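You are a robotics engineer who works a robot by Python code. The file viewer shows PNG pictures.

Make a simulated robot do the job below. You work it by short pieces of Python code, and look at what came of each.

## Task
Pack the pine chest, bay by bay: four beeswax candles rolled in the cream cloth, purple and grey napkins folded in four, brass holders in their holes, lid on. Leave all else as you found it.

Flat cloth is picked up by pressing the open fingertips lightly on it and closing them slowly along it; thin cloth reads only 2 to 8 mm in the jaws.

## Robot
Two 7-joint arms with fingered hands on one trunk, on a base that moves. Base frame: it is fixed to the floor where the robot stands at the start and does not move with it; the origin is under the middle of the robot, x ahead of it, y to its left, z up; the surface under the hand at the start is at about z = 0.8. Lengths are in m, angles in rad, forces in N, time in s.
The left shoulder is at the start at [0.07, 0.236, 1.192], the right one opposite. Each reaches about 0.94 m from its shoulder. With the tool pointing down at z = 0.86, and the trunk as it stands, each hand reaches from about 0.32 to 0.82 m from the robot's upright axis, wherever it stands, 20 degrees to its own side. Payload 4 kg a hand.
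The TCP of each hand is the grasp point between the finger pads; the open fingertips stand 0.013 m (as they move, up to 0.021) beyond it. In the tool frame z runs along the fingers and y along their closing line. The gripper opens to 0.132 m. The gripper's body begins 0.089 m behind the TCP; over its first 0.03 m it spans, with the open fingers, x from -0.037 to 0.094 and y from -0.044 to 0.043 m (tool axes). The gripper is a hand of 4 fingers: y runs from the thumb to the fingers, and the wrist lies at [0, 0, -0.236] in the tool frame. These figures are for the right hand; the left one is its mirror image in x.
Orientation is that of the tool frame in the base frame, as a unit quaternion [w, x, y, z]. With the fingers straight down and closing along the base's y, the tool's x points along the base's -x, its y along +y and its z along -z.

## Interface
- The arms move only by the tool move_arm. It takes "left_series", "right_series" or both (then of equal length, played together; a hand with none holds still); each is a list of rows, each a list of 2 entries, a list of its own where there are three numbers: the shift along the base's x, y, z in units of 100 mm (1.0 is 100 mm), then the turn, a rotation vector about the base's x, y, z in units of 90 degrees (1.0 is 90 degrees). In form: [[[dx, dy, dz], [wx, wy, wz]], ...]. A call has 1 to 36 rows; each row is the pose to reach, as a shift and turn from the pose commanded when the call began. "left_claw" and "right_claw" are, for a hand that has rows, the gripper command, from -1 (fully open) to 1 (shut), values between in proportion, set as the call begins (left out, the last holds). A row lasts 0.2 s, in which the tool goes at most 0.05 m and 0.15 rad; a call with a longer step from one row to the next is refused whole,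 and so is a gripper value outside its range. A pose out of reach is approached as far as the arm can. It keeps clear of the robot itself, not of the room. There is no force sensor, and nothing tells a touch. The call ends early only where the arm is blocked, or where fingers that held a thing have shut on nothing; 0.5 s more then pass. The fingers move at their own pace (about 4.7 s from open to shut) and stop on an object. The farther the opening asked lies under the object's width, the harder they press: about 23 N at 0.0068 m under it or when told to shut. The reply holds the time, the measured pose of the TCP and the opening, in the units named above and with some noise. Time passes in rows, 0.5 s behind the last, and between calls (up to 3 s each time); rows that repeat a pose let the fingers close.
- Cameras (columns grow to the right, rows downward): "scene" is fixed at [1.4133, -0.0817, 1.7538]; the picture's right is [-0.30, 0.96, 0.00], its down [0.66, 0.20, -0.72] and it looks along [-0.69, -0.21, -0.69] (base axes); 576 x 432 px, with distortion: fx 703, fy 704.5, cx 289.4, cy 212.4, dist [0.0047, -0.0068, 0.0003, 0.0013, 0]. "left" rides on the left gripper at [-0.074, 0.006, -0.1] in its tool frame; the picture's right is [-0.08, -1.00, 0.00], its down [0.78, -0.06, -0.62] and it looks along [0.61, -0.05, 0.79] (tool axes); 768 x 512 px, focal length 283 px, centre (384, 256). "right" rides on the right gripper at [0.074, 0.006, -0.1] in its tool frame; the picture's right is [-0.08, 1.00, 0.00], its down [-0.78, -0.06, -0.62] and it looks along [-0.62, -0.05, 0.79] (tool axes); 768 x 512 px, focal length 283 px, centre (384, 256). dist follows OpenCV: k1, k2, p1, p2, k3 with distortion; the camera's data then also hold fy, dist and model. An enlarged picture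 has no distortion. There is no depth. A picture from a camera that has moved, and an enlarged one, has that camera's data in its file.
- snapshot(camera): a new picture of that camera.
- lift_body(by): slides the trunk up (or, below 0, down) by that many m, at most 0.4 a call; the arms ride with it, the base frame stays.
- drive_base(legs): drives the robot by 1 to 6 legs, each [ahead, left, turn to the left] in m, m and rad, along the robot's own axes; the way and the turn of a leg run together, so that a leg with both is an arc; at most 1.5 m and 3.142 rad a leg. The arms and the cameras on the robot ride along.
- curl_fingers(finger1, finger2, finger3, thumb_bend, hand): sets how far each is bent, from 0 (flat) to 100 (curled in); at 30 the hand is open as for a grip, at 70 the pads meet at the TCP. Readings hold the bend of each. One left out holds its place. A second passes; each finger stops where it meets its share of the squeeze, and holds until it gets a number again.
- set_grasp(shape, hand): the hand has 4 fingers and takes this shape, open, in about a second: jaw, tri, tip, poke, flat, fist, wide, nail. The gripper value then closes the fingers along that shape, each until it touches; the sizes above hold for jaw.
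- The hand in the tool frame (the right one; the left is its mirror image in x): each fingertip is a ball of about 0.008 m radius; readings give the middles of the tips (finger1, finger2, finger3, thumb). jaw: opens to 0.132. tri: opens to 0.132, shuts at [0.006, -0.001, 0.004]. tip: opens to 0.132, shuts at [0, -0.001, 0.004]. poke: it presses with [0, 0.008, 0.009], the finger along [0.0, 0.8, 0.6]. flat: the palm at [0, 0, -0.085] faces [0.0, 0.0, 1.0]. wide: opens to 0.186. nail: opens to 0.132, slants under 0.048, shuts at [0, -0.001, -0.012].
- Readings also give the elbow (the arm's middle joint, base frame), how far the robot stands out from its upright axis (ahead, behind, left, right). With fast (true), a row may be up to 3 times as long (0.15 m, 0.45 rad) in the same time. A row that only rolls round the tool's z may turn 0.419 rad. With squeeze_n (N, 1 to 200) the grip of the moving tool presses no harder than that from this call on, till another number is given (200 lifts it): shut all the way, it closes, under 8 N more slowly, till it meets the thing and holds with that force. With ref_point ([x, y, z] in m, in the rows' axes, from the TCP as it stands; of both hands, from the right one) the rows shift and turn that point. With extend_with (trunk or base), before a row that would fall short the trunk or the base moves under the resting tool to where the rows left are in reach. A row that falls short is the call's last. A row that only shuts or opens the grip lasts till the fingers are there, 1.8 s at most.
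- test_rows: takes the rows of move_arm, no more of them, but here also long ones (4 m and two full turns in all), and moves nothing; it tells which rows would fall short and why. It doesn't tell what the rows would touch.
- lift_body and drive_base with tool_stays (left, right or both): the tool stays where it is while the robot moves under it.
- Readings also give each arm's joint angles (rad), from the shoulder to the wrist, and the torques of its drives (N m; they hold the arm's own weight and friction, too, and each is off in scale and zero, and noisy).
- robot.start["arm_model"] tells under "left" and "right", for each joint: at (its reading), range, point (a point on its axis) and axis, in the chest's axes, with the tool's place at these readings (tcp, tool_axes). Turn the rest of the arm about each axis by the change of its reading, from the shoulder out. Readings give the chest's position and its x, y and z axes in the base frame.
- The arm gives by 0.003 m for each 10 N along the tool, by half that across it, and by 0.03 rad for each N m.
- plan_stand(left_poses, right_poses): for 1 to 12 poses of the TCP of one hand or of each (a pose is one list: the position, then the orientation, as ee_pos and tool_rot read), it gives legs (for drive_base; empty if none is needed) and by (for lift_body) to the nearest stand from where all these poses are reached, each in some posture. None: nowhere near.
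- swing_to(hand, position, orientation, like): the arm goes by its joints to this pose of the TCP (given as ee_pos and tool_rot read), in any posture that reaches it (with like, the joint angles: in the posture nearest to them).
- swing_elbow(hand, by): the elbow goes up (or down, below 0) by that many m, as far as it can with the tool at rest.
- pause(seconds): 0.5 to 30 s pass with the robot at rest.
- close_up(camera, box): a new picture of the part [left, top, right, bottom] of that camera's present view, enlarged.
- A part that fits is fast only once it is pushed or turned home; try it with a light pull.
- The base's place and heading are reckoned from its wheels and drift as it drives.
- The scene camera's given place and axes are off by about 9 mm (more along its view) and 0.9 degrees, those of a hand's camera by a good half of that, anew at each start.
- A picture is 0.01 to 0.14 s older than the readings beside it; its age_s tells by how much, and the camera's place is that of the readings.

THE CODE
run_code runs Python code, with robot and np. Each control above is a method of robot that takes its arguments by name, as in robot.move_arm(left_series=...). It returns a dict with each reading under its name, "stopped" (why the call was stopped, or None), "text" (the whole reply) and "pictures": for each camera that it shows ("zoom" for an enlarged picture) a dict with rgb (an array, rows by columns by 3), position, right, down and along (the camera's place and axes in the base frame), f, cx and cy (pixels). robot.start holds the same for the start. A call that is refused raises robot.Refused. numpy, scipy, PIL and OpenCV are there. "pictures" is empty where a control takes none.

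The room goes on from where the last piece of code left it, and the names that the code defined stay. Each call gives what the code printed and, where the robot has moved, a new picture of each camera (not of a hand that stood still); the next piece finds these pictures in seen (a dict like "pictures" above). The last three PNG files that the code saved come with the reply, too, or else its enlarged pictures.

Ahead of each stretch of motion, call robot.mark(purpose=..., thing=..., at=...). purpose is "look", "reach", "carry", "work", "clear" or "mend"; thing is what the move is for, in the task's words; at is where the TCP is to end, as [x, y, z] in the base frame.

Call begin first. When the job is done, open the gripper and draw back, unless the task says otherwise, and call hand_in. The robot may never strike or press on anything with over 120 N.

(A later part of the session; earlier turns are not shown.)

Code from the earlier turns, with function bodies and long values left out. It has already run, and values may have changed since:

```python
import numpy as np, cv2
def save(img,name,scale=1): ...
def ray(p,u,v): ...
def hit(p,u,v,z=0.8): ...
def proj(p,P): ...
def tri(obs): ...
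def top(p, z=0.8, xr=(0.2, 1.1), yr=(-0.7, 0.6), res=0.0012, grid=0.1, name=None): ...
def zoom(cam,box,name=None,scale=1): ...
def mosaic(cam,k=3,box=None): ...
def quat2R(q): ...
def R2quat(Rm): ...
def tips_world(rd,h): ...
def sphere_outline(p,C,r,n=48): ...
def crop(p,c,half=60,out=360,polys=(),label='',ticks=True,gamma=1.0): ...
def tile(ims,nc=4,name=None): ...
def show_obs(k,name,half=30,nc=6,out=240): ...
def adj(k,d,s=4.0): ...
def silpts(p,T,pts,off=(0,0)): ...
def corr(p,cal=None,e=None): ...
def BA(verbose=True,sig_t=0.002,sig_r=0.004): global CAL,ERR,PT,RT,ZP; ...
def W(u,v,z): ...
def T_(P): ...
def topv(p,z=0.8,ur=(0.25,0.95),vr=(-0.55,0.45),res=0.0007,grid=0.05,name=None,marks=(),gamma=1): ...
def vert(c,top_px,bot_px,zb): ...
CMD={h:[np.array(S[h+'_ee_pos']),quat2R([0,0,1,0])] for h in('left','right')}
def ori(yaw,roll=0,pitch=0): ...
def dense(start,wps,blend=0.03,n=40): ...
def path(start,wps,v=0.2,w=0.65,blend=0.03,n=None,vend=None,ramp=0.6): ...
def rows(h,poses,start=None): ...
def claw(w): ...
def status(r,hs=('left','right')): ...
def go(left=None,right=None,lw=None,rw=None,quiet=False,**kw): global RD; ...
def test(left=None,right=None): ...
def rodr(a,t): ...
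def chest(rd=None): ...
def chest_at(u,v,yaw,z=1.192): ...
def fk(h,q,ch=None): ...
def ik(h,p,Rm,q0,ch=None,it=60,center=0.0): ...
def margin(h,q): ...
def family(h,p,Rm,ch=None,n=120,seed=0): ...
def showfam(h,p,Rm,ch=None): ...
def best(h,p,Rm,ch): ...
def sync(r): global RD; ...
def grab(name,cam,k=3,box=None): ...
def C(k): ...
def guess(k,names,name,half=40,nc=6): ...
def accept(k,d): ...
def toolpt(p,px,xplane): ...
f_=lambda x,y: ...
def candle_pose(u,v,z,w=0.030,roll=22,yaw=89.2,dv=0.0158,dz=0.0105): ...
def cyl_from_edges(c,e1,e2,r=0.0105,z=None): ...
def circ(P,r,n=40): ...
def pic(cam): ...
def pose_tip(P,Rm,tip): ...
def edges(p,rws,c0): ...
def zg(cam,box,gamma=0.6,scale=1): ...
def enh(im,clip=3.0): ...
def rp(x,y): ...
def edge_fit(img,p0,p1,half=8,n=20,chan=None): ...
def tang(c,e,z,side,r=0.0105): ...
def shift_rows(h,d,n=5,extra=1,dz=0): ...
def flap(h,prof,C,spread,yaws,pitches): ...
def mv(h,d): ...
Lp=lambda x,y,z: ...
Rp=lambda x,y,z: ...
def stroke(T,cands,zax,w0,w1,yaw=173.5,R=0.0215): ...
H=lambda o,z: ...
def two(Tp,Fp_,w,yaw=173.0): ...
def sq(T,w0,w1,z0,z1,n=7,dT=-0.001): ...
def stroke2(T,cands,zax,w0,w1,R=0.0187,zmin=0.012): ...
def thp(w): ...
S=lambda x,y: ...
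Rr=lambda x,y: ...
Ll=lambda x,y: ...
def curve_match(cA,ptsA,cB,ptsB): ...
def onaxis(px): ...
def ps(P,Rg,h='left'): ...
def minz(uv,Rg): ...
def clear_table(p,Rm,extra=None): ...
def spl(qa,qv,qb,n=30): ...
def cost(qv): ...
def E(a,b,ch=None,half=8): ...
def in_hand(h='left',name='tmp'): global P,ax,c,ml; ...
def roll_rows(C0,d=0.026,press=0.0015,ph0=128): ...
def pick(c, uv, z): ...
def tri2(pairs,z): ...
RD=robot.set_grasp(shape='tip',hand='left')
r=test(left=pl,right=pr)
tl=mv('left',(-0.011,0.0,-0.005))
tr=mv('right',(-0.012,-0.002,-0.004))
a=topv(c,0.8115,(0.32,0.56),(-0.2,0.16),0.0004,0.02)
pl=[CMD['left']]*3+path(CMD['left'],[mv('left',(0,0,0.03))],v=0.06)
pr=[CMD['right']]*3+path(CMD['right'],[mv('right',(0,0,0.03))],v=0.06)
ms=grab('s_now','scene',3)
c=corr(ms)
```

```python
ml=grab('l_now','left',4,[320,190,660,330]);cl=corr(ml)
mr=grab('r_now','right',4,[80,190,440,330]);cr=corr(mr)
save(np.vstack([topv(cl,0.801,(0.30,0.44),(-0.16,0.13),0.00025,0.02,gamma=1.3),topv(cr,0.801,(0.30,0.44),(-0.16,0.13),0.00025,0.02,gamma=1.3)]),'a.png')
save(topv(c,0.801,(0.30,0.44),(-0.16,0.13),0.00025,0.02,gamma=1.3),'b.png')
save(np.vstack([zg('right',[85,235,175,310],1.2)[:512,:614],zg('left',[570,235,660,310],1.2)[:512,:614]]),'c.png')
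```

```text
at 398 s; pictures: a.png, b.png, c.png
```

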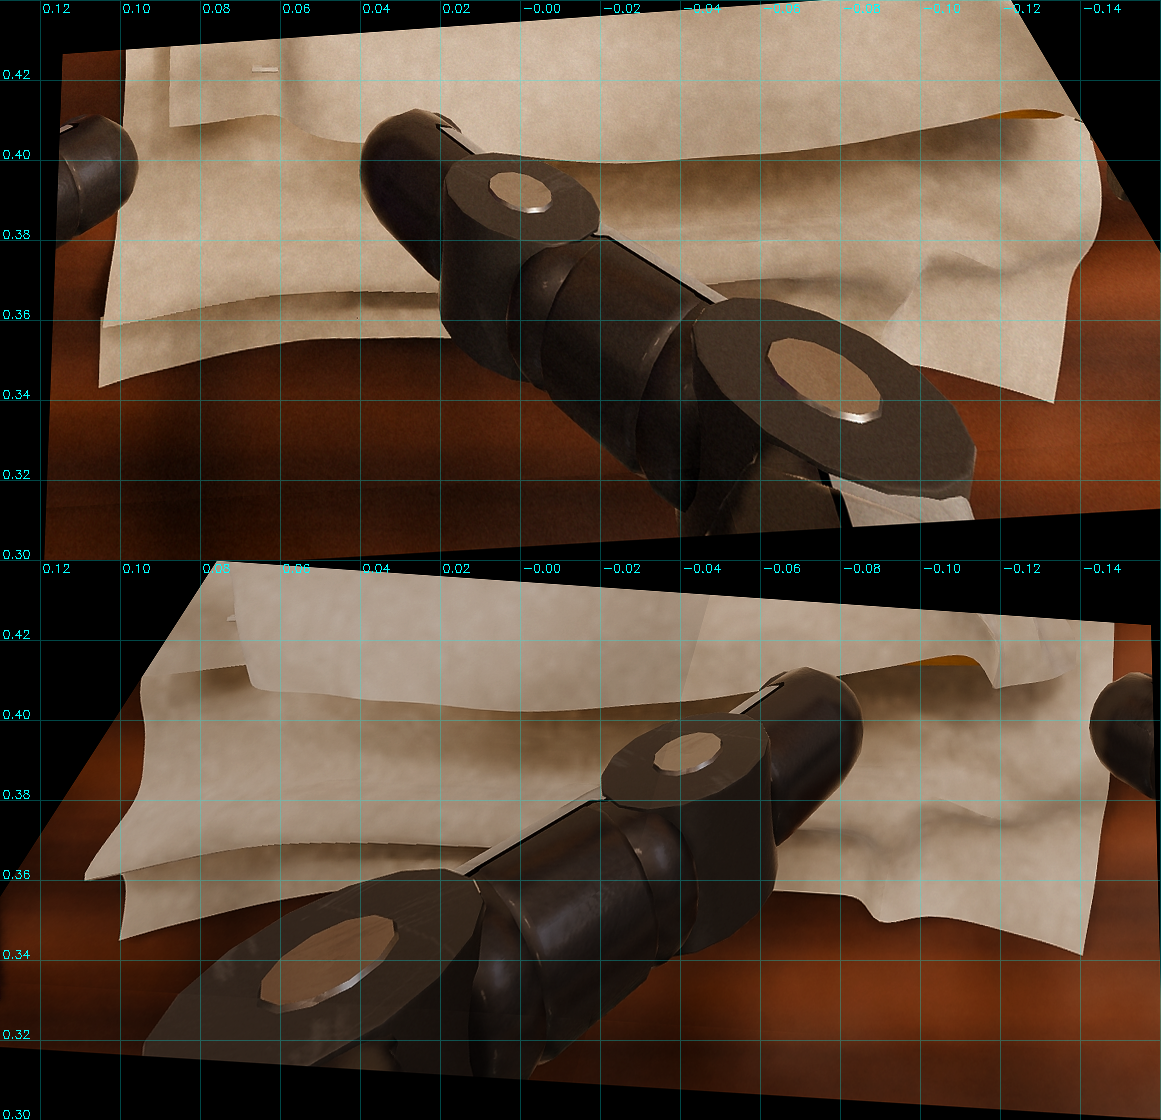

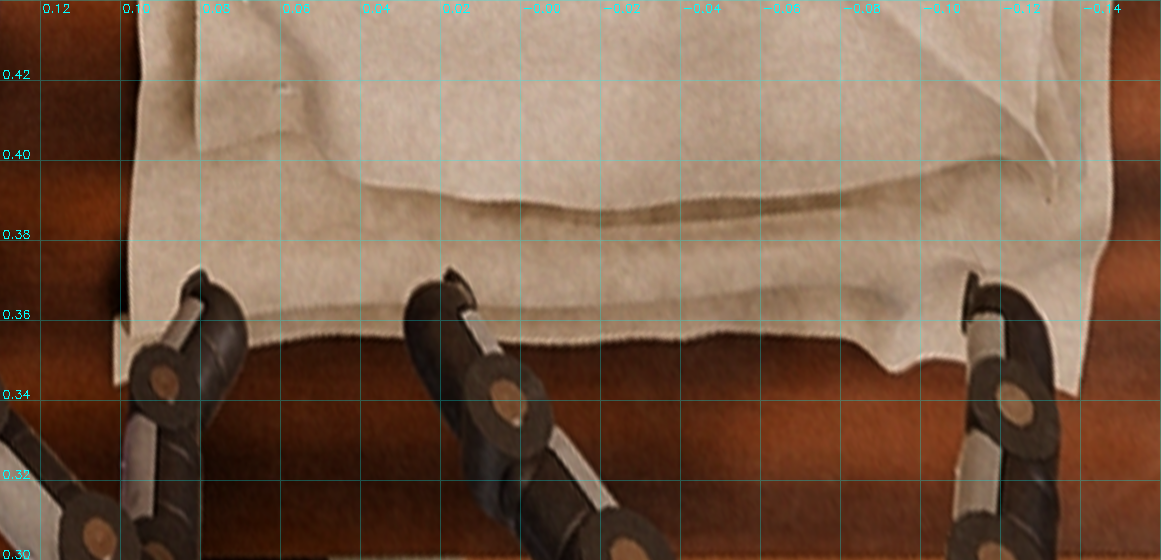

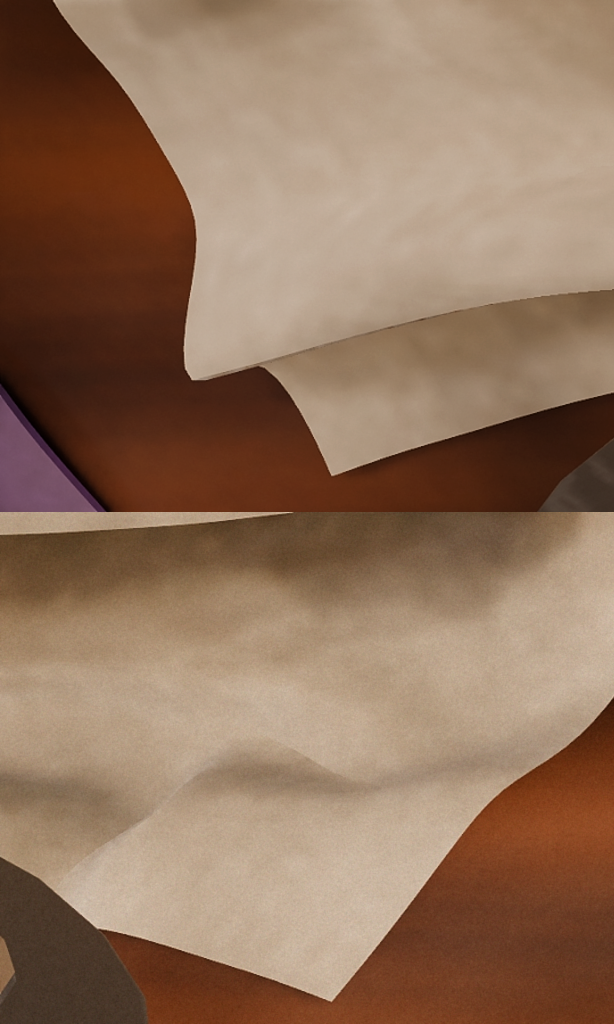

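```python
def thpose(Tp,roll,w,yaw=180,zt=0.0032):
    return pose_tip(W(*Tp),ori(yaw,roll),np.array([0,-(w/2+0.0092),zt]))
vL,vR=0.078,-0.117
def seq(h,v):
    a=thpose((0.357,v,0.826),8,0.035);b=thpose((0.357,v,0.808),8,0.035);c_=thpose((0.308,v,0.808),8,0.035)
    d=thpose((0.323,v,0.812),-40,0.035);e=thpose((0.301,v,0.808),-40,0.002)
    f=(W(0.33,v,0.875),ori(180,-15));g=(W(0.42,v,0.86),ori(180,10));k=(W(0.50,v,0.835),ori(180,25))
    return [a,b,c_,d,e,f,g,k]
sl,sr=seq('left',vL),seq('right',vR)
r=test(left=sl,right=sr)
```

```text
left hand would fall short: row 4, 5, 8 (row 4: the arm would meet the other arm; short by 0.003 m and 0.105 rad; another posture of the arm reaches the last pose; with extend_with the robot looks for a place from which the rows are in reach)
right hand would fall short: row 8 (row 8: the arm would meet the other arm; short by 0.021 m and 0.07 rad; the last pose is in reach with the trunk moved by 0.05 m; with extend_with the robot looks for a place from which the rows are in reach)
left fingertips at the last pose, as now bent (base frame): [[0.425, -0.016, 0.89], [0.478, -0.055, 0.842], [0.412, -0.06, 0.89], [0.524, -0.069, 0.822]]
right fingertips at the last pose, as now bent (base frame): [[0.359, -0.249, 0.888], [0.424, -0.244, 0.842], [0.373, -0.205, 0.884], [0.471, -0.257, 0.82]]
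at 398 s; pictures: scene
```

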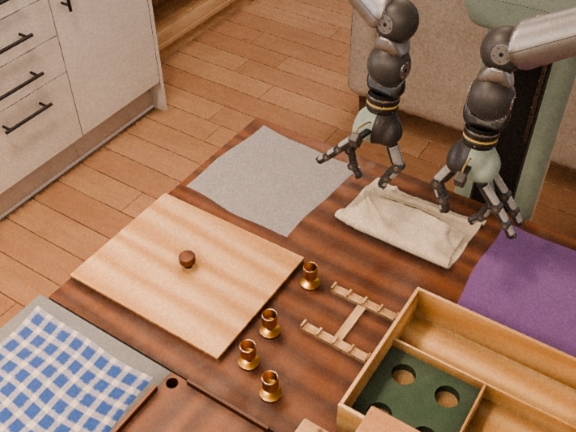

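```python
print(T_(-ori(180,0,10)[:,2]))
def thpose(Tp,roll,w,yaw=180,pitch=0,zt=0.0032):
    return pose_tip(W(*Tp),ori(yaw,roll,pitch),np.array([0,-(w/2+0.0092),zt]))
def seq(v,pt_,yaw=180,r4=-40,r8=25):
    a=thpose((0.357,v,0.826),8,0.035,yaw,pt_);b=thpose((0.357,v,0.808),8,0.035,yaw,pt_);c_=thpose((0.308,v,0.808),8,0.035,yaw,pt_)
    d=thpose((0.323,v,0.812),r4,0.035,yaw,pt_);e=thpose((0.301,v,0.808),r4,0.002,yaw,pt_)
    f=(W(0.33,v,0.875),ori(yaw,-15,pt_));g=(W(0.42,v,0.86),ori(yaw,10,pt_));k=(W(0.48,v,0.835),ori(yaw,r8,pt_))
    return [a,b,c_,d,e,f,g,k]
sg=np.sign(T_(-ori(180,0,10)[:,2])[1])
for p_ in (5,10):
    print(p_);r=robot.test_rows(left_series=rows('left',seq(vL,sg*p_)),right_series=rows('right',seq(vR,-sg*p_)));print(r['text'].split('left fingertips')[0])
save(zg('scene',[280,0,576,300],0.8),'a.png')
```

```text
[0.     0.1736 0.9848]
5
left hand would fall short: row 8 (row 8: joint 3 at its end (1 is at the shoulder); short by 0.01 m and 0.035 rad; the last pose is in reach with the trunk moved by -0.1 m; with extend_with the robot looks for a place from which the rows are in reach)

10
left hand would fall short: row 8 (row 8: joint 3 at its end (1 is at the shoulder); short by 0.003 m and 0.017 rad; the last pose is in reach with the trunk moved by -0.05 m; with extend_with the robot looks for a place from which the rows are in reach)
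at 398 s; pictures: scene, a.png
```

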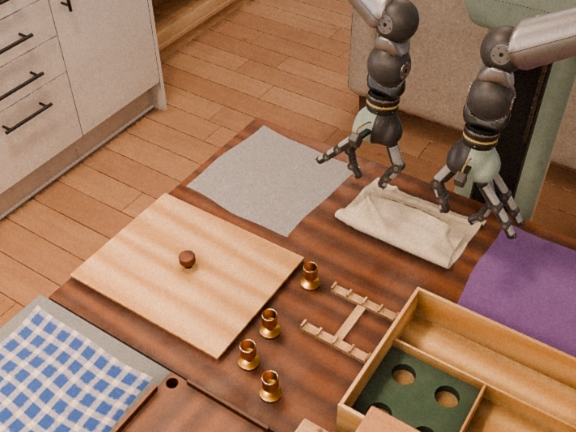

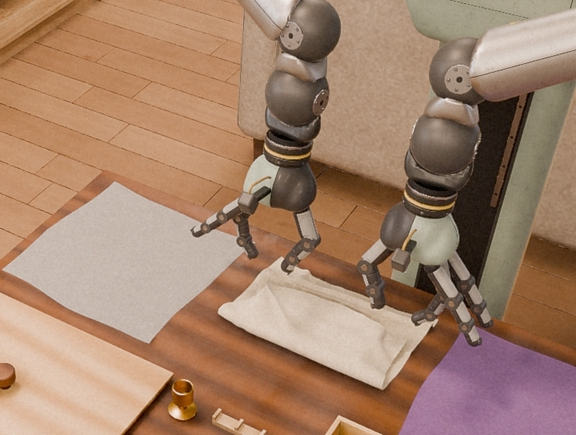

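```python
PT={'left':10,'right':-10};VV={'left':vL,'right':vR}
def TP(h,u,z,roll,w,dv=0): return thpose((u,VV[h]+dv,z),roll,w,180,PT[h])
tl=TP('left',0.357,0.824,8,0.036);tr=TP('right',0.357,0.824,8,0.036)
pl=path(CMD['left'],[(W(0.375,0.078,0.865),ori(135,4,5)),tl],v=0.1);pr=path(CMD['right'],[(W(0.375,-0.118,0.865),ori(225,4,-5)),tr],v=0.1,n=len(pl))
r=test(left=pl,right=pr)
if 'fall short' not in r['text']:
    robot.mark(purpose='reach',thing='cream cloth, near edge',at=tr[0].tolist())
    go(left=pl,right=pr)
    for h in('left','right'):print([T_(t).round(4) for t in tips_world(RD,h)])
    ml=grab('l_now','left',3,[260,60,560,330]);cl=corr(ml)
    mr=grab('r_now','right',3,[210,60,510,330]);cr=corr(mr)
    save(np.hstack([ml['rgb'],mr['rgb']]),'a.png',0.8)
    save(np.hstack([topv(cl,0.801,(0.28,0.44),(0.02,0.13),0.00025,0.01),topv(cr,0.801,(0.28,0.44),(-0.17,-0.06),0.00025,0.01)]),'b.png')
```

```text
every row is in reach
left fingertips at the last pose, as now bent (base frame): [[0.25, 0.036, 0.854], [0.314, -0.009, 0.83], [0.239, -0.008, 0.862], [0.365, -0.023, 0.825]]
right fingertips at the last pose, as now bent (base frame): [[0.184, -0.201, 0.852], [0.26, -0.197, 0.83], [0.2, -0.158, 0.857], [0.311, -0.211, 0.824]]
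left uvz [0.3302 0.0791 0.8324] err mm [-0.3  0.5  1.5] deg [-0.   0.1 -0. ] w 0.0368 bend [1.0, 59.0, 1.0, 59.0] q [ 1.65  0.49 -1.84  1.88 -1.19  0.18 -0.22]
right uvz [ 0.3309 -0.1184  0.8316] err mm [ 0.4 -0.8  0.7] deg [-0.   0.2  0.3] w 0.0356 bend [2.0, 59.0, 5.0, 59.0] q [ 1.7   0.71 -1.92  2.   -1.16  0.16 -0.22]
t 401.9 stopped None base [-0.1095, 0.0254, -0.226] chest z 1.1911
[array([0.2303, 0.1037, 0.8544]), array([0.3028, 0.0789, 0.8308]), array([0.2312, 0.0579, 0.8617]), array([0.3561, 0.0778, 0.8267])]
[array([ 0.2322, -0.144 ,  0.8523]), array([ 0.3051, -0.1186,  0.8312]), array([ 0.2357, -0.0976,  0.8578]), array([ 0.357 , -0.1178,  0.8236])]
at 402 s; pictures: scene, right, left, a.png, b.png
```

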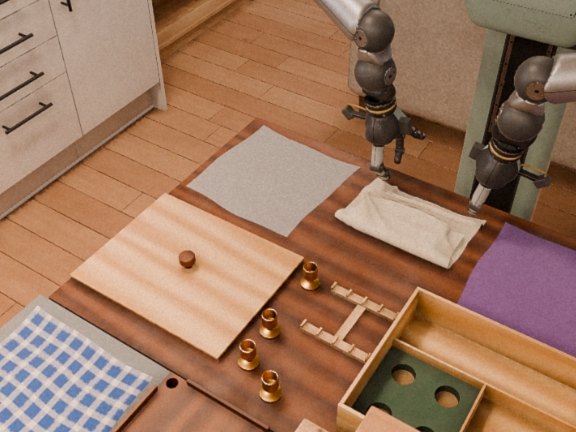

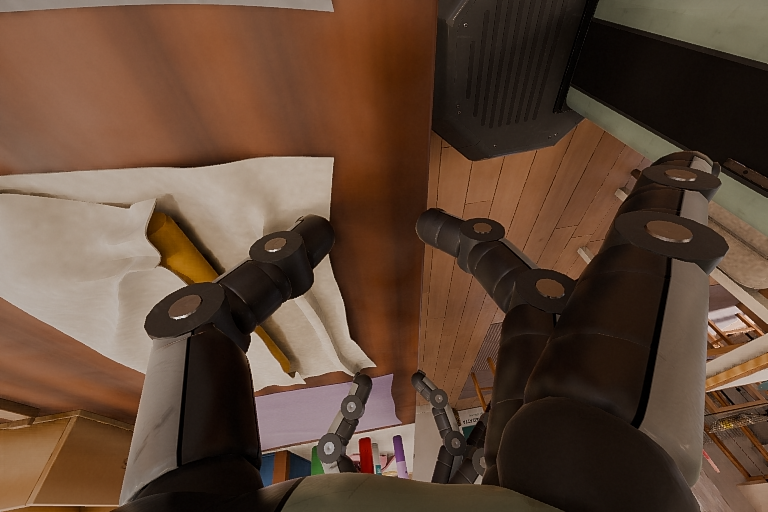

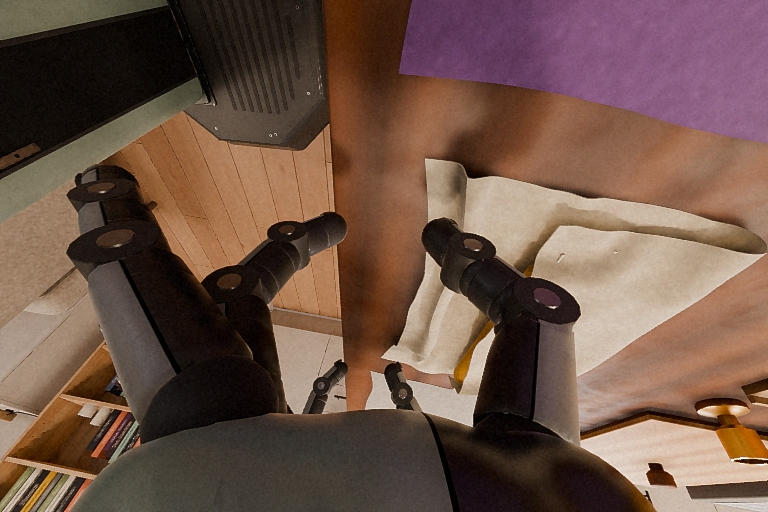

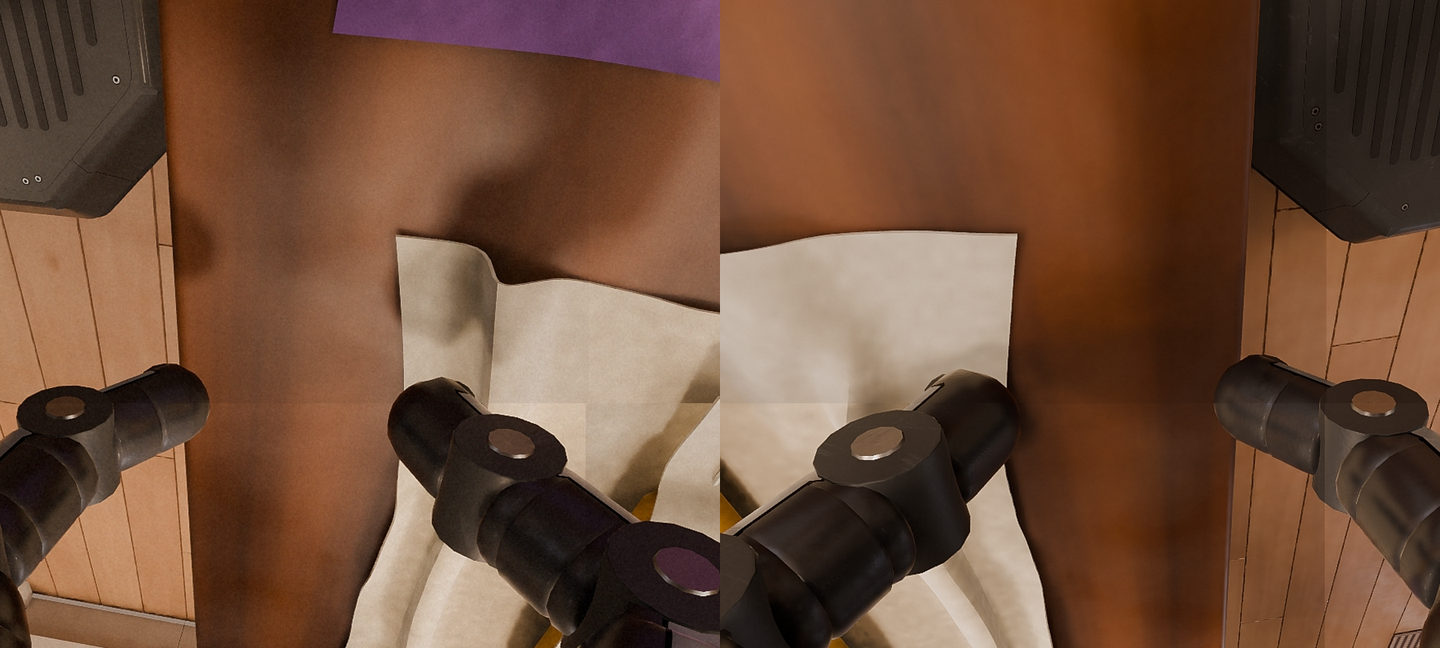

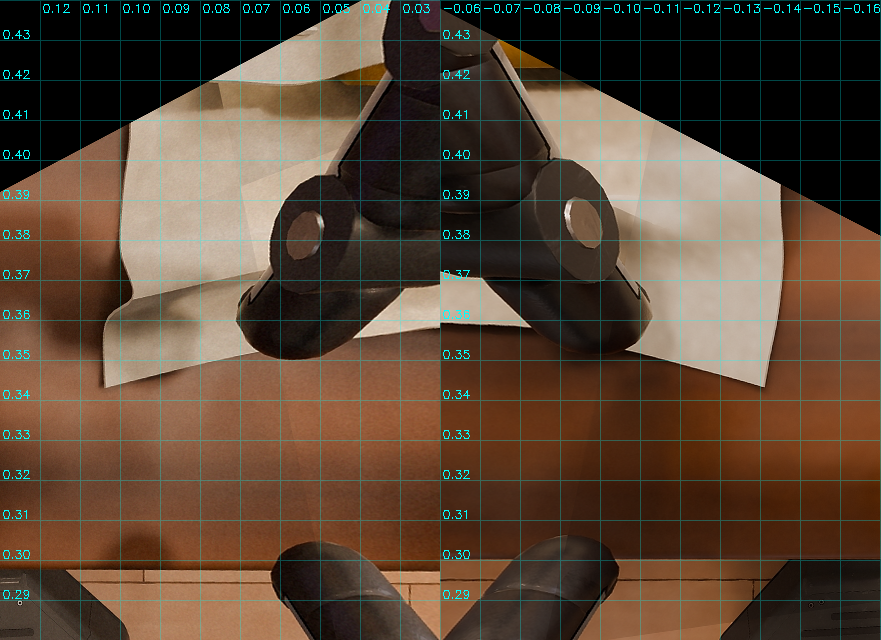

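```python
ZT={'left':0.8066,'right':0.8096}
pl=path(CMD['left'],[TP('left',0.359,ZT['left'],8,0.036)],v=0.03);pr=path(CMD['right'],[TP('right',0.358,ZT['right'],8,0.036)],v=0.03,n=len(pl))
go(left=pl,right=pr)
for h in('left','right'):print([T_(t).round(4) for t in tips_world(RD,h)])
tl=TP('left',0.3095,ZT['left'],8,0.036);tr=TP('right',0.3115,ZT['right'],8,0.036)
robot.mark(purpose='work',thing='cream cloth, draw near edge to the table edge',at=tr[0].tolist())
pl=path(CMD['left'],[tl],v=0.022,ramp=0.8);pr=path(CMD['right'],[tr],v=0.022,n=len(pl),ramp=0.8)
go(left=pl,right=pr)
for h in('left','right'):print([T_(t).round(4) for t in tips_world(RD,h)])
ml=grab('l_now','left',3,[260,60,560,330]);cl=corr(ml)
mr=grab('r_now','right',3,[210,60,510,330]);cr=corr(mr)
save(np.hstack([ml['rgb'],mr['rgb']]),'a.png',0.8)
save(np.hstack([topv(cl,0.801,(0.26,0.42),(0.02,0.13),0.00025,0.01),topv(cr,0.801,(0.26,0.42),(-0.17,-0.06),0.00025,0.01)]),'b.png')
ms=grab('s_now','scene',3);c=corr(ms)
save(topv(c,0.8115,(0.26,0.56),(-0.2,0.16),0.0004,0.02),'c.png')
```

```text
left uvz [0.3333 0.0786 0.8169] err mm [0.8 0.1 3.4] deg [-0.1 -0.4  0. ] w 0.0368 bend [1.0, 59.0, 1.0, 59.0] q [ 1.62  0.48 -1.85  1.85 -1.18  0.15 -0.24]
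right uvz [ 0.332  -0.1181  0.8187] err mm [ 0.5 -0.5  2.2] deg [-0.1 -0.1  0.3] w 0.0356 bend [2.0, 59.0, 5.0, 59.0] q [ 1.68  0.7  -1.92  1.98 -1.14  0.14 -0.24]
t 403.5 stopped None base [-0.1095, 0.0254, -0.226] chest z 1.191
[array([0.2332, 0.1032, 0.838 ]), array([0.306 , 0.0785, 0.8151]), array([0.2342, 0.0574, 0.8454]), array([0.3583, 0.0781, 0.8108])]
[array([ 0.2332, -0.1437,  0.839 ]), array([ 0.3062, -0.1183,  0.8182]), array([ 0.2367, -0.0973,  0.8444]), array([ 0.3574, -0.1175,  0.8119])]
left uvz [0.2854 0.0787 0.8178] err mm [2.4 0.1 4.3] deg [-0.2 -0.5  0.1] w 0.0356 bend [1.0, 59.0, 1.0, 60.0] q [ 1.61  0.53 -1.83  2.03 -1.18  0.07 -0.13]
right uvz [ 0.2871 -0.1179  0.8185] err mm [ 2.1 -0.4  2. ] deg [-0.1 -0.3  0.2] w 0.0352 bend [2.0, 59.0, 5.0, 59.0] q [ 1.66  0.74 -1.91  2.14 -1.15  0.06 -0.14]
t 406.9 stopped None base [-0.1095, 0.0254, -0.226] chest z 1.1908
[array([0.1852, 0.1033, 0.8387]), array([0.258 , 0.0785, 0.8159]), array([0.1861, 0.0575, 0.8461]), array([0.312 , 0.0779, 0.8107])]
[array([ 0.1882, -0.1435,  0.8384]), array([ 0.2613, -0.1181,  0.8179]), array([ 0.1917, -0.0971,  0.8438]), array([ 0.3126, -0.1174,  0.8118])]
at 407 s; pictures: scene, right, left, a.png, b.png, c.png
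```

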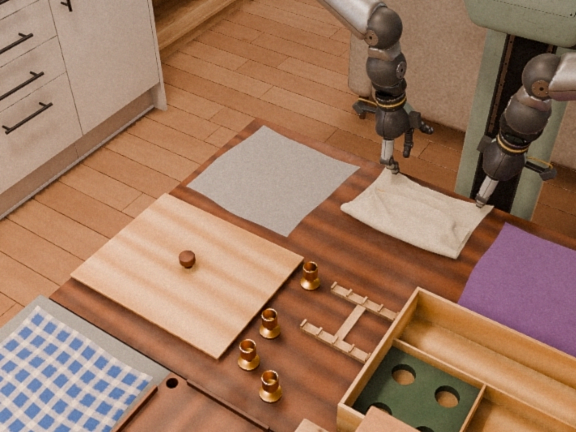

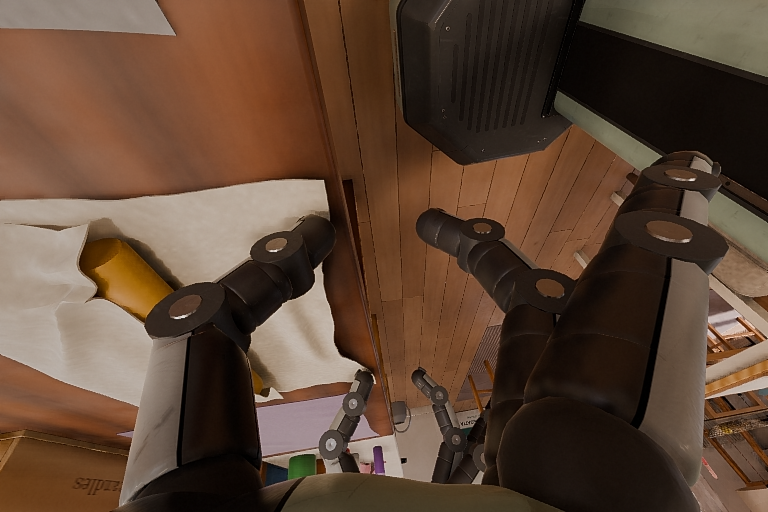

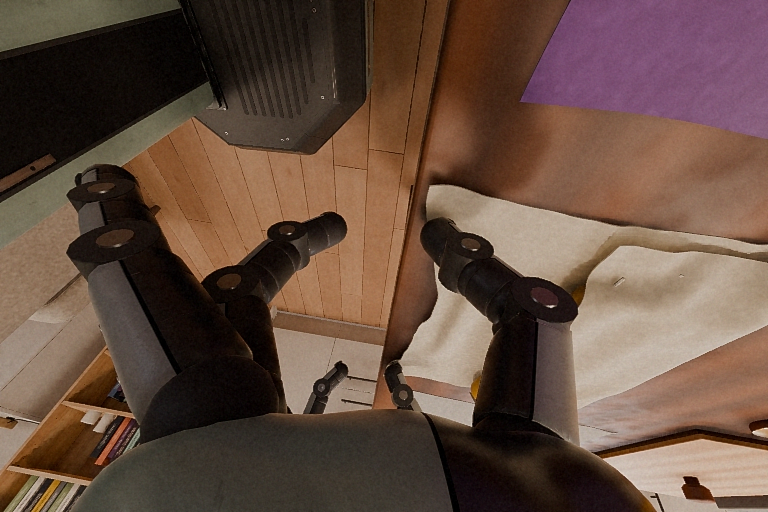

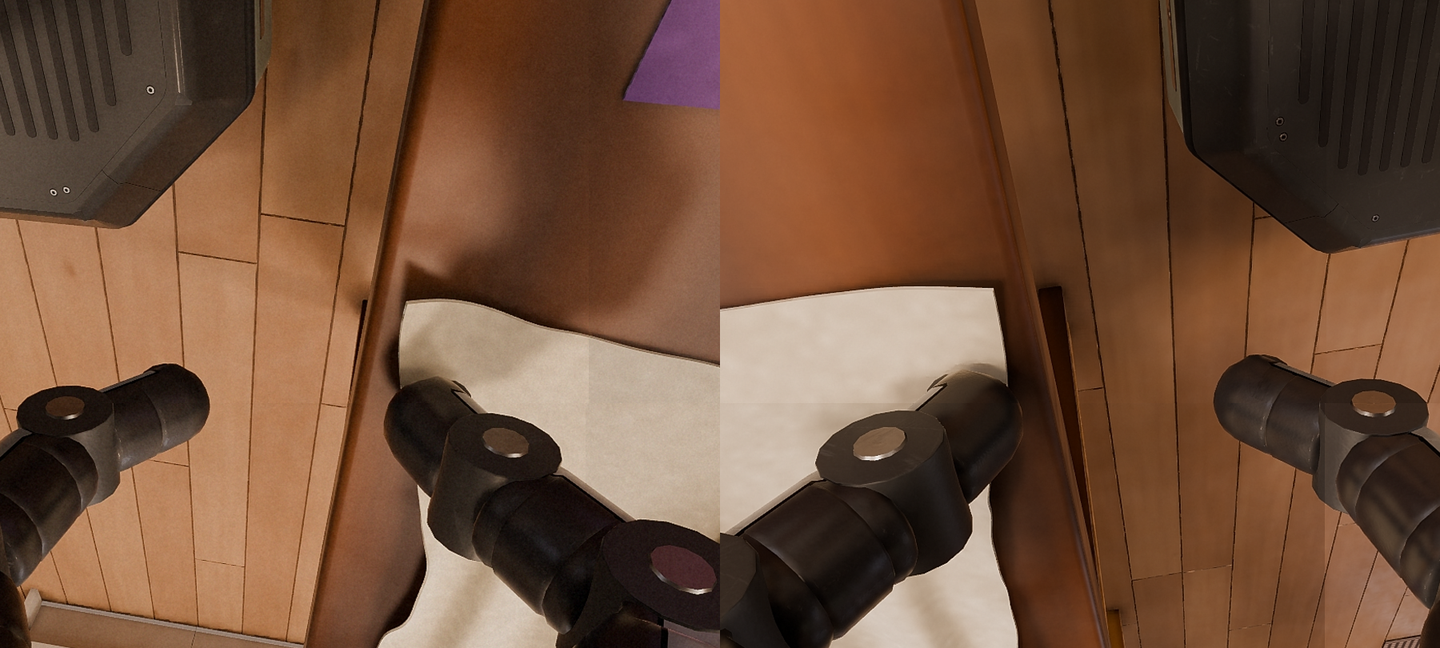

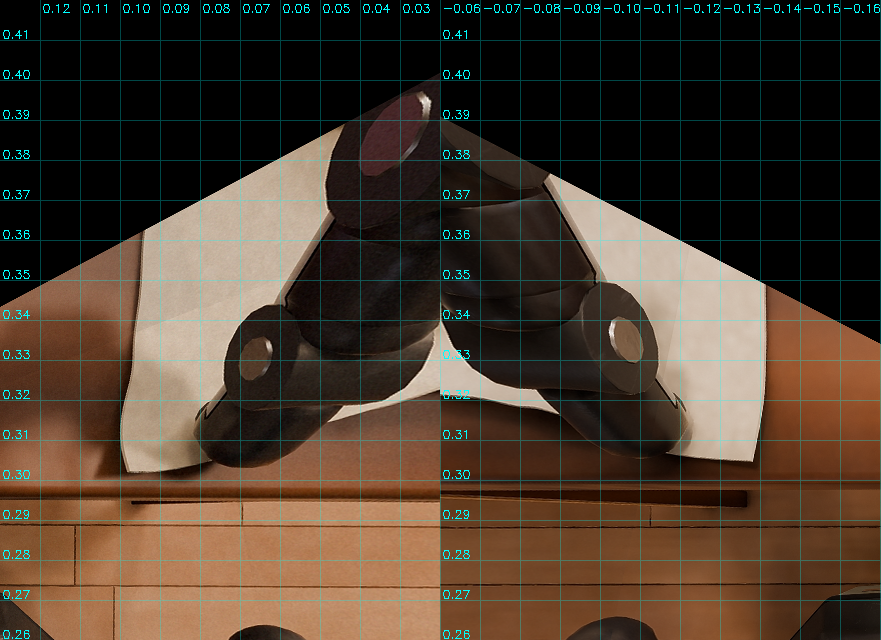

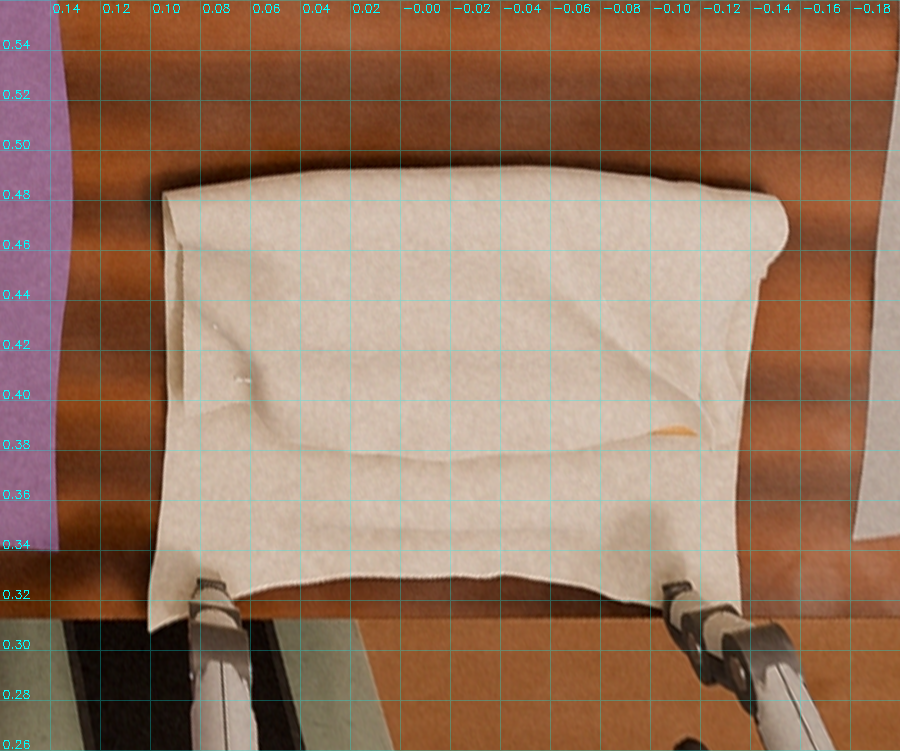

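```python
def tpath(h,keys,n):
    """keys: list of (u,z,roll,w); smooth interpolation by thumb position"""
    K=np.array(keys,float);t=np.linspace(0,1,len(K));s=np.linspace(0,1,n+1)[1:];s=0.5*s+0.5*(s*s*(3-2*s))
    return [TP(h,*[np.interp(x,t,K[:,k]) for k in range(4)]) for x in s]
P={}
for h,u0 in(('left',0.3095),('right',0.3115)):
    z=ZT[h];P[h]=tpath(h,[(u0,z,8,0.036),(u0+0.001,z+0.011,4,0.045),(0.318,z+0.012,-8,0.052),(0.325,z+0.012,-20,0.052),(0.33,z+0.011,-31,0.052),(0.332,z+0.010,-40,0.052)],11)
r=test(left=P['left'],right=P['right'])
if 'fall short' not in r['text']:
    robot.mark(purpose='reach',thing='cream cloth, near edge',at=P['right'][-1][0].tolist())
    go(left=[TP('left',0.3095,ZT['left']+0.006,8,0.036)],right=[TP('right',0.3115,ZT['right']+0.006,8,0.036)],quiet=True) if False else None
    go(left=P['left'],right=P['right'],lw=0.052,rw=0.052)
    for h in('left','right'):print([T_(t).round(4) for t in tips_world(RD,h)])
    ml=grab('l_now','left',3,[260,60,560,330]);cl=corr(ml)
    mr=grab('r_now','right',3,[210,60,510,330]);cr=corr(mr)
    save(np.hstack([ml['rgb'],mr['rgb']]),'a.png',0.8)
    save(np.hstack([topv(cl,0.800,(0.26,0.42),(0.02,0.13),0.00025,0.01),topv(cr,0.800,(0.26,0.42),(-0.17,-0.06),0.00025,0.01)]),'b.png')
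    ms=grab('s_now','scene',3);c=corr(ms)
    save(topv(c,0.800,(0.26,0.56),(-0.2,0.16),0.0004,0.02),'c.png')
```

```text
every row is in reach
left fingertips at the last pose, as now bent (base frame): [[0.24, 0.039, 0.738], [0.297, -0.004, 0.777], [0.222, -0.003, 0.744], [0.335, -0.015, 0.812]]
right fingertips at the last pose, as now bent (base frame): [[0.174, -0.198, 0.74], [0.243, -0.192, 0.779], [0.185, -0.154, 0.746], [0.281, -0.203, 0.815]]
left uvz [0.3033 0.079  0.7968] err mm [0.3 0.4 0.4] deg [-0.1  0.3 -0.1] w 0.0524 bend [1.0, 54.0, 1.0, 54.0] q [ 1.48  0.39 -2.08  2.36 -1.26 -1.15  0.25]
right uvz [ 0.3034 -0.1181  0.8003] err mm [ 0.4 -0.6  0.9] deg [0.1 0.1 0.2] w 0.0516 bend [2.0, 55.0, 5.0, 54.0] q [ 1.46  0.63 -2.11  2.47 -1.21 -1.24  0.17]
t 410.2 stopped None base [-0.1095, 0.0254, -0.226] chest z 1.1905
[array([0.2199, 0.1035, 0.7375]), array([0.2804, 0.0779, 0.7709]), array([0.2151, 0.0577, 0.7432]), array([0.3327, 0.0782, 0.8181])]
[array([ 0.222 , -0.1435,  0.7405]), array([ 0.2807, -0.1174,  0.775 ]), array([ 0.2203, -0.0971,  0.7471]), array([ 0.3325, -0.1178,  0.8208])]
at 410 s; pictures: scene, right, left, a.png, b.png, c.png
```

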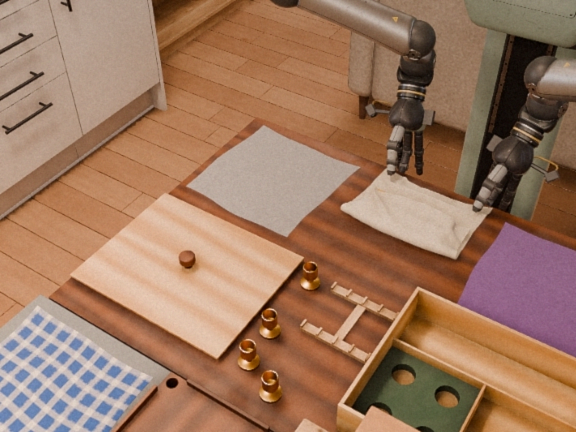

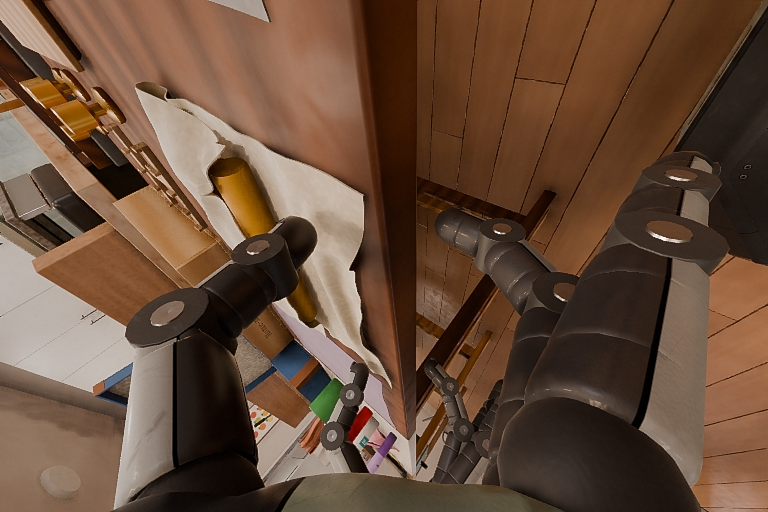

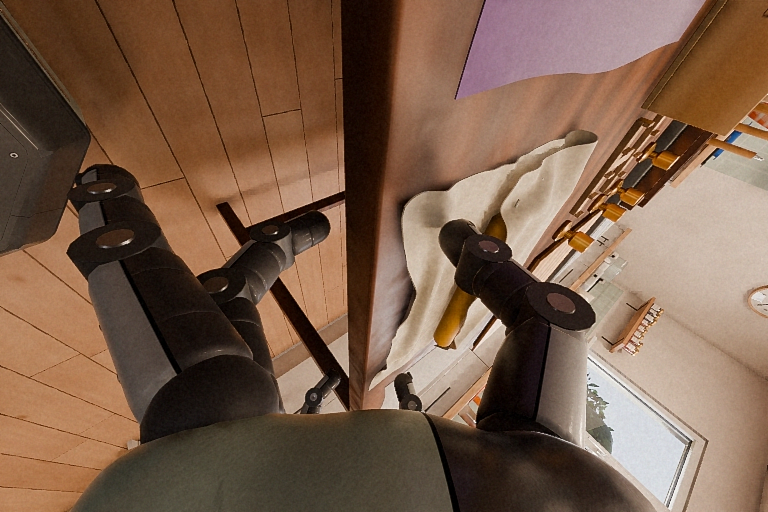

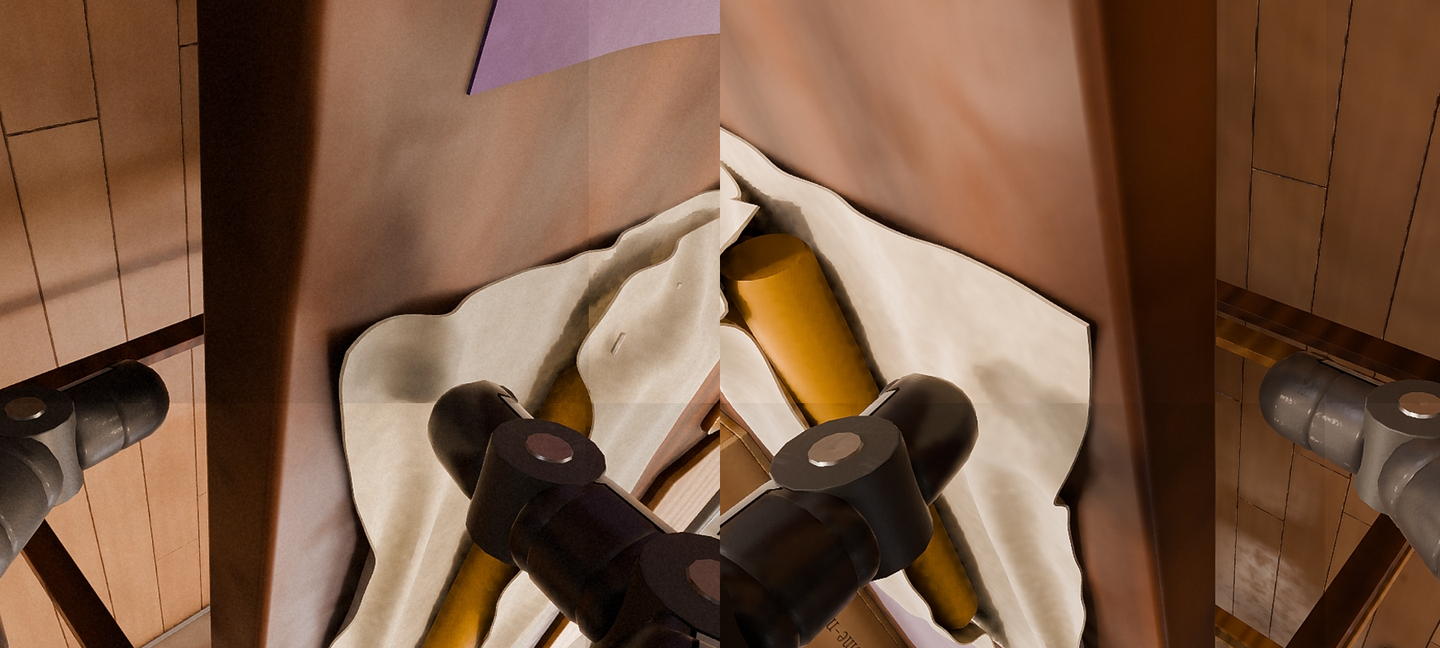

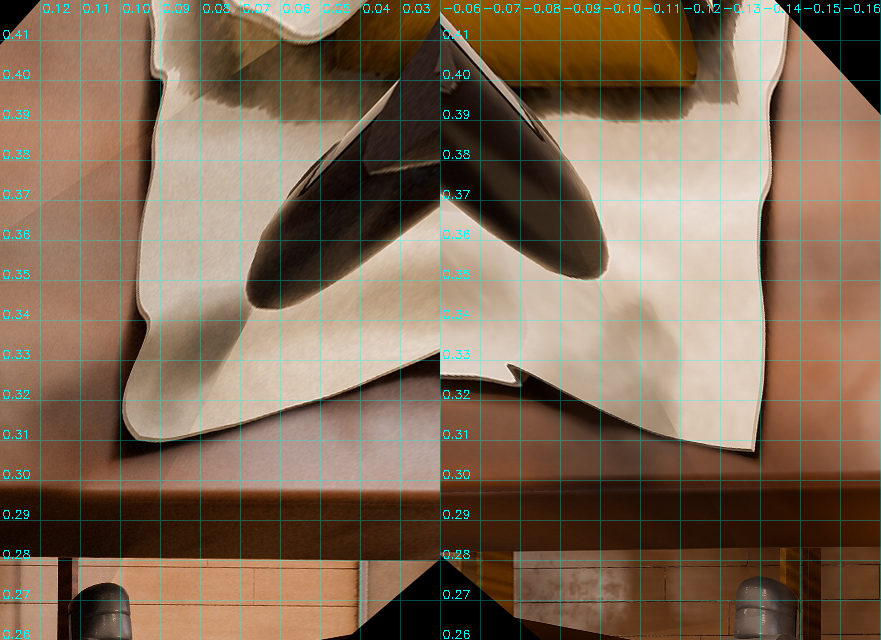

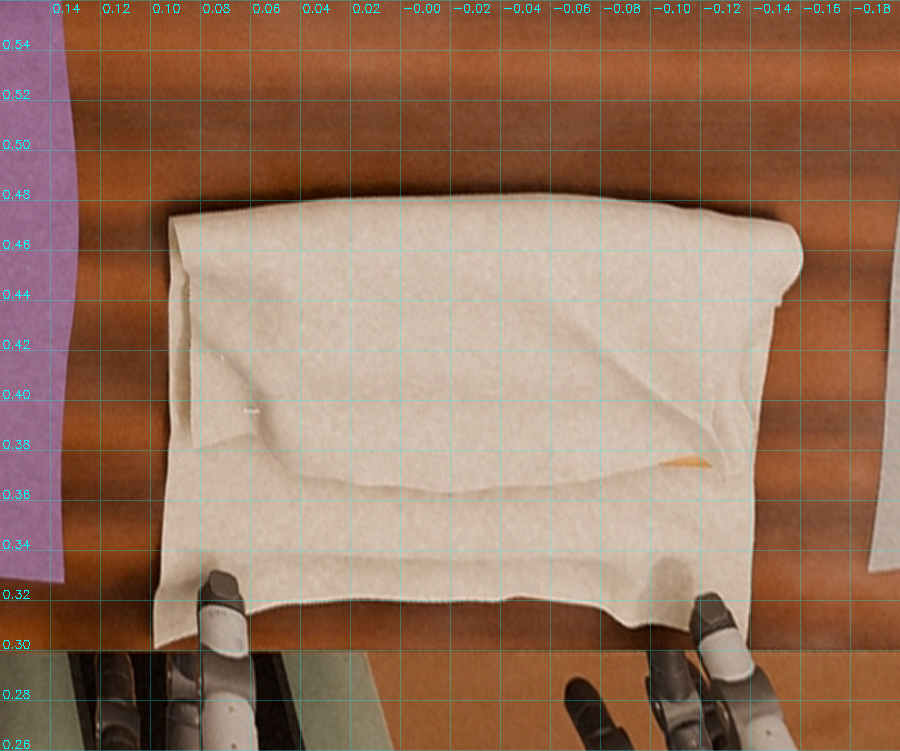

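```python
ZT={'left':0.8076,'right':0.8089};UF={'left':0.2865,'right':0.288}
c40=np.cos(np.radians(40))
def TW(h,w,dz=0): return TP(h,UF[h]+(w+0.0165)*c40,ZT[h]+dz,-40,w)
robot.mark(purpose='work',thing='cream cloth, take near edge',at=TW('right',0.002)[0].tolist())
pl=path(CMD['left'],[TW('left',0.048)],v=0.02,n=4);pr=path(CMD['right'],[TW('right',0.048)],v=0.02,n=4)
go(left=pl,right=pr,lw=0.048,rw=0.048)
for h in('left','right'):print([T_(t).round(4) for t in tips_world(RD,h)][1::2])
save(np.hstack([zg('left',[290,160,490,310],0.8),zg('right',[278,160,478,310],0.8)]),'a.png')
```

```text
left uvz [0.3077 0.0789 0.7899] err mm [-0.8  0.3  1.2] deg [-0.   0.4 -0.1] w 0.0492 bend [2.0, 56.0, 0.0, 55.0] q [ 1.49  0.41 -2.11  2.34 -1.13 -1.16  0.13]
right uvz [ 0.3104 -0.1183  0.7907] err mm [ 0.5 -0.8  0.7] deg [0.1 0.  0.2] w 0.048 bend [4.0, 56.0, 1.0, 55.0] q [ 1.54  0.67 -2.26  2.44 -0.8  -1.23 -0.18]
t 411.5 stopped None base [-0.1095, 0.0254, -0.226] chest z 1.1906
[array([0.2857, 0.0783, 0.7654]), array([0.3365, 0.0782, 0.8089])]
[array([ 0.2894, -0.1171,  0.7665]), array([ 0.3386, -0.1182,  0.8108])]
at 411 s; pictures: scene, right, left, a.png
```

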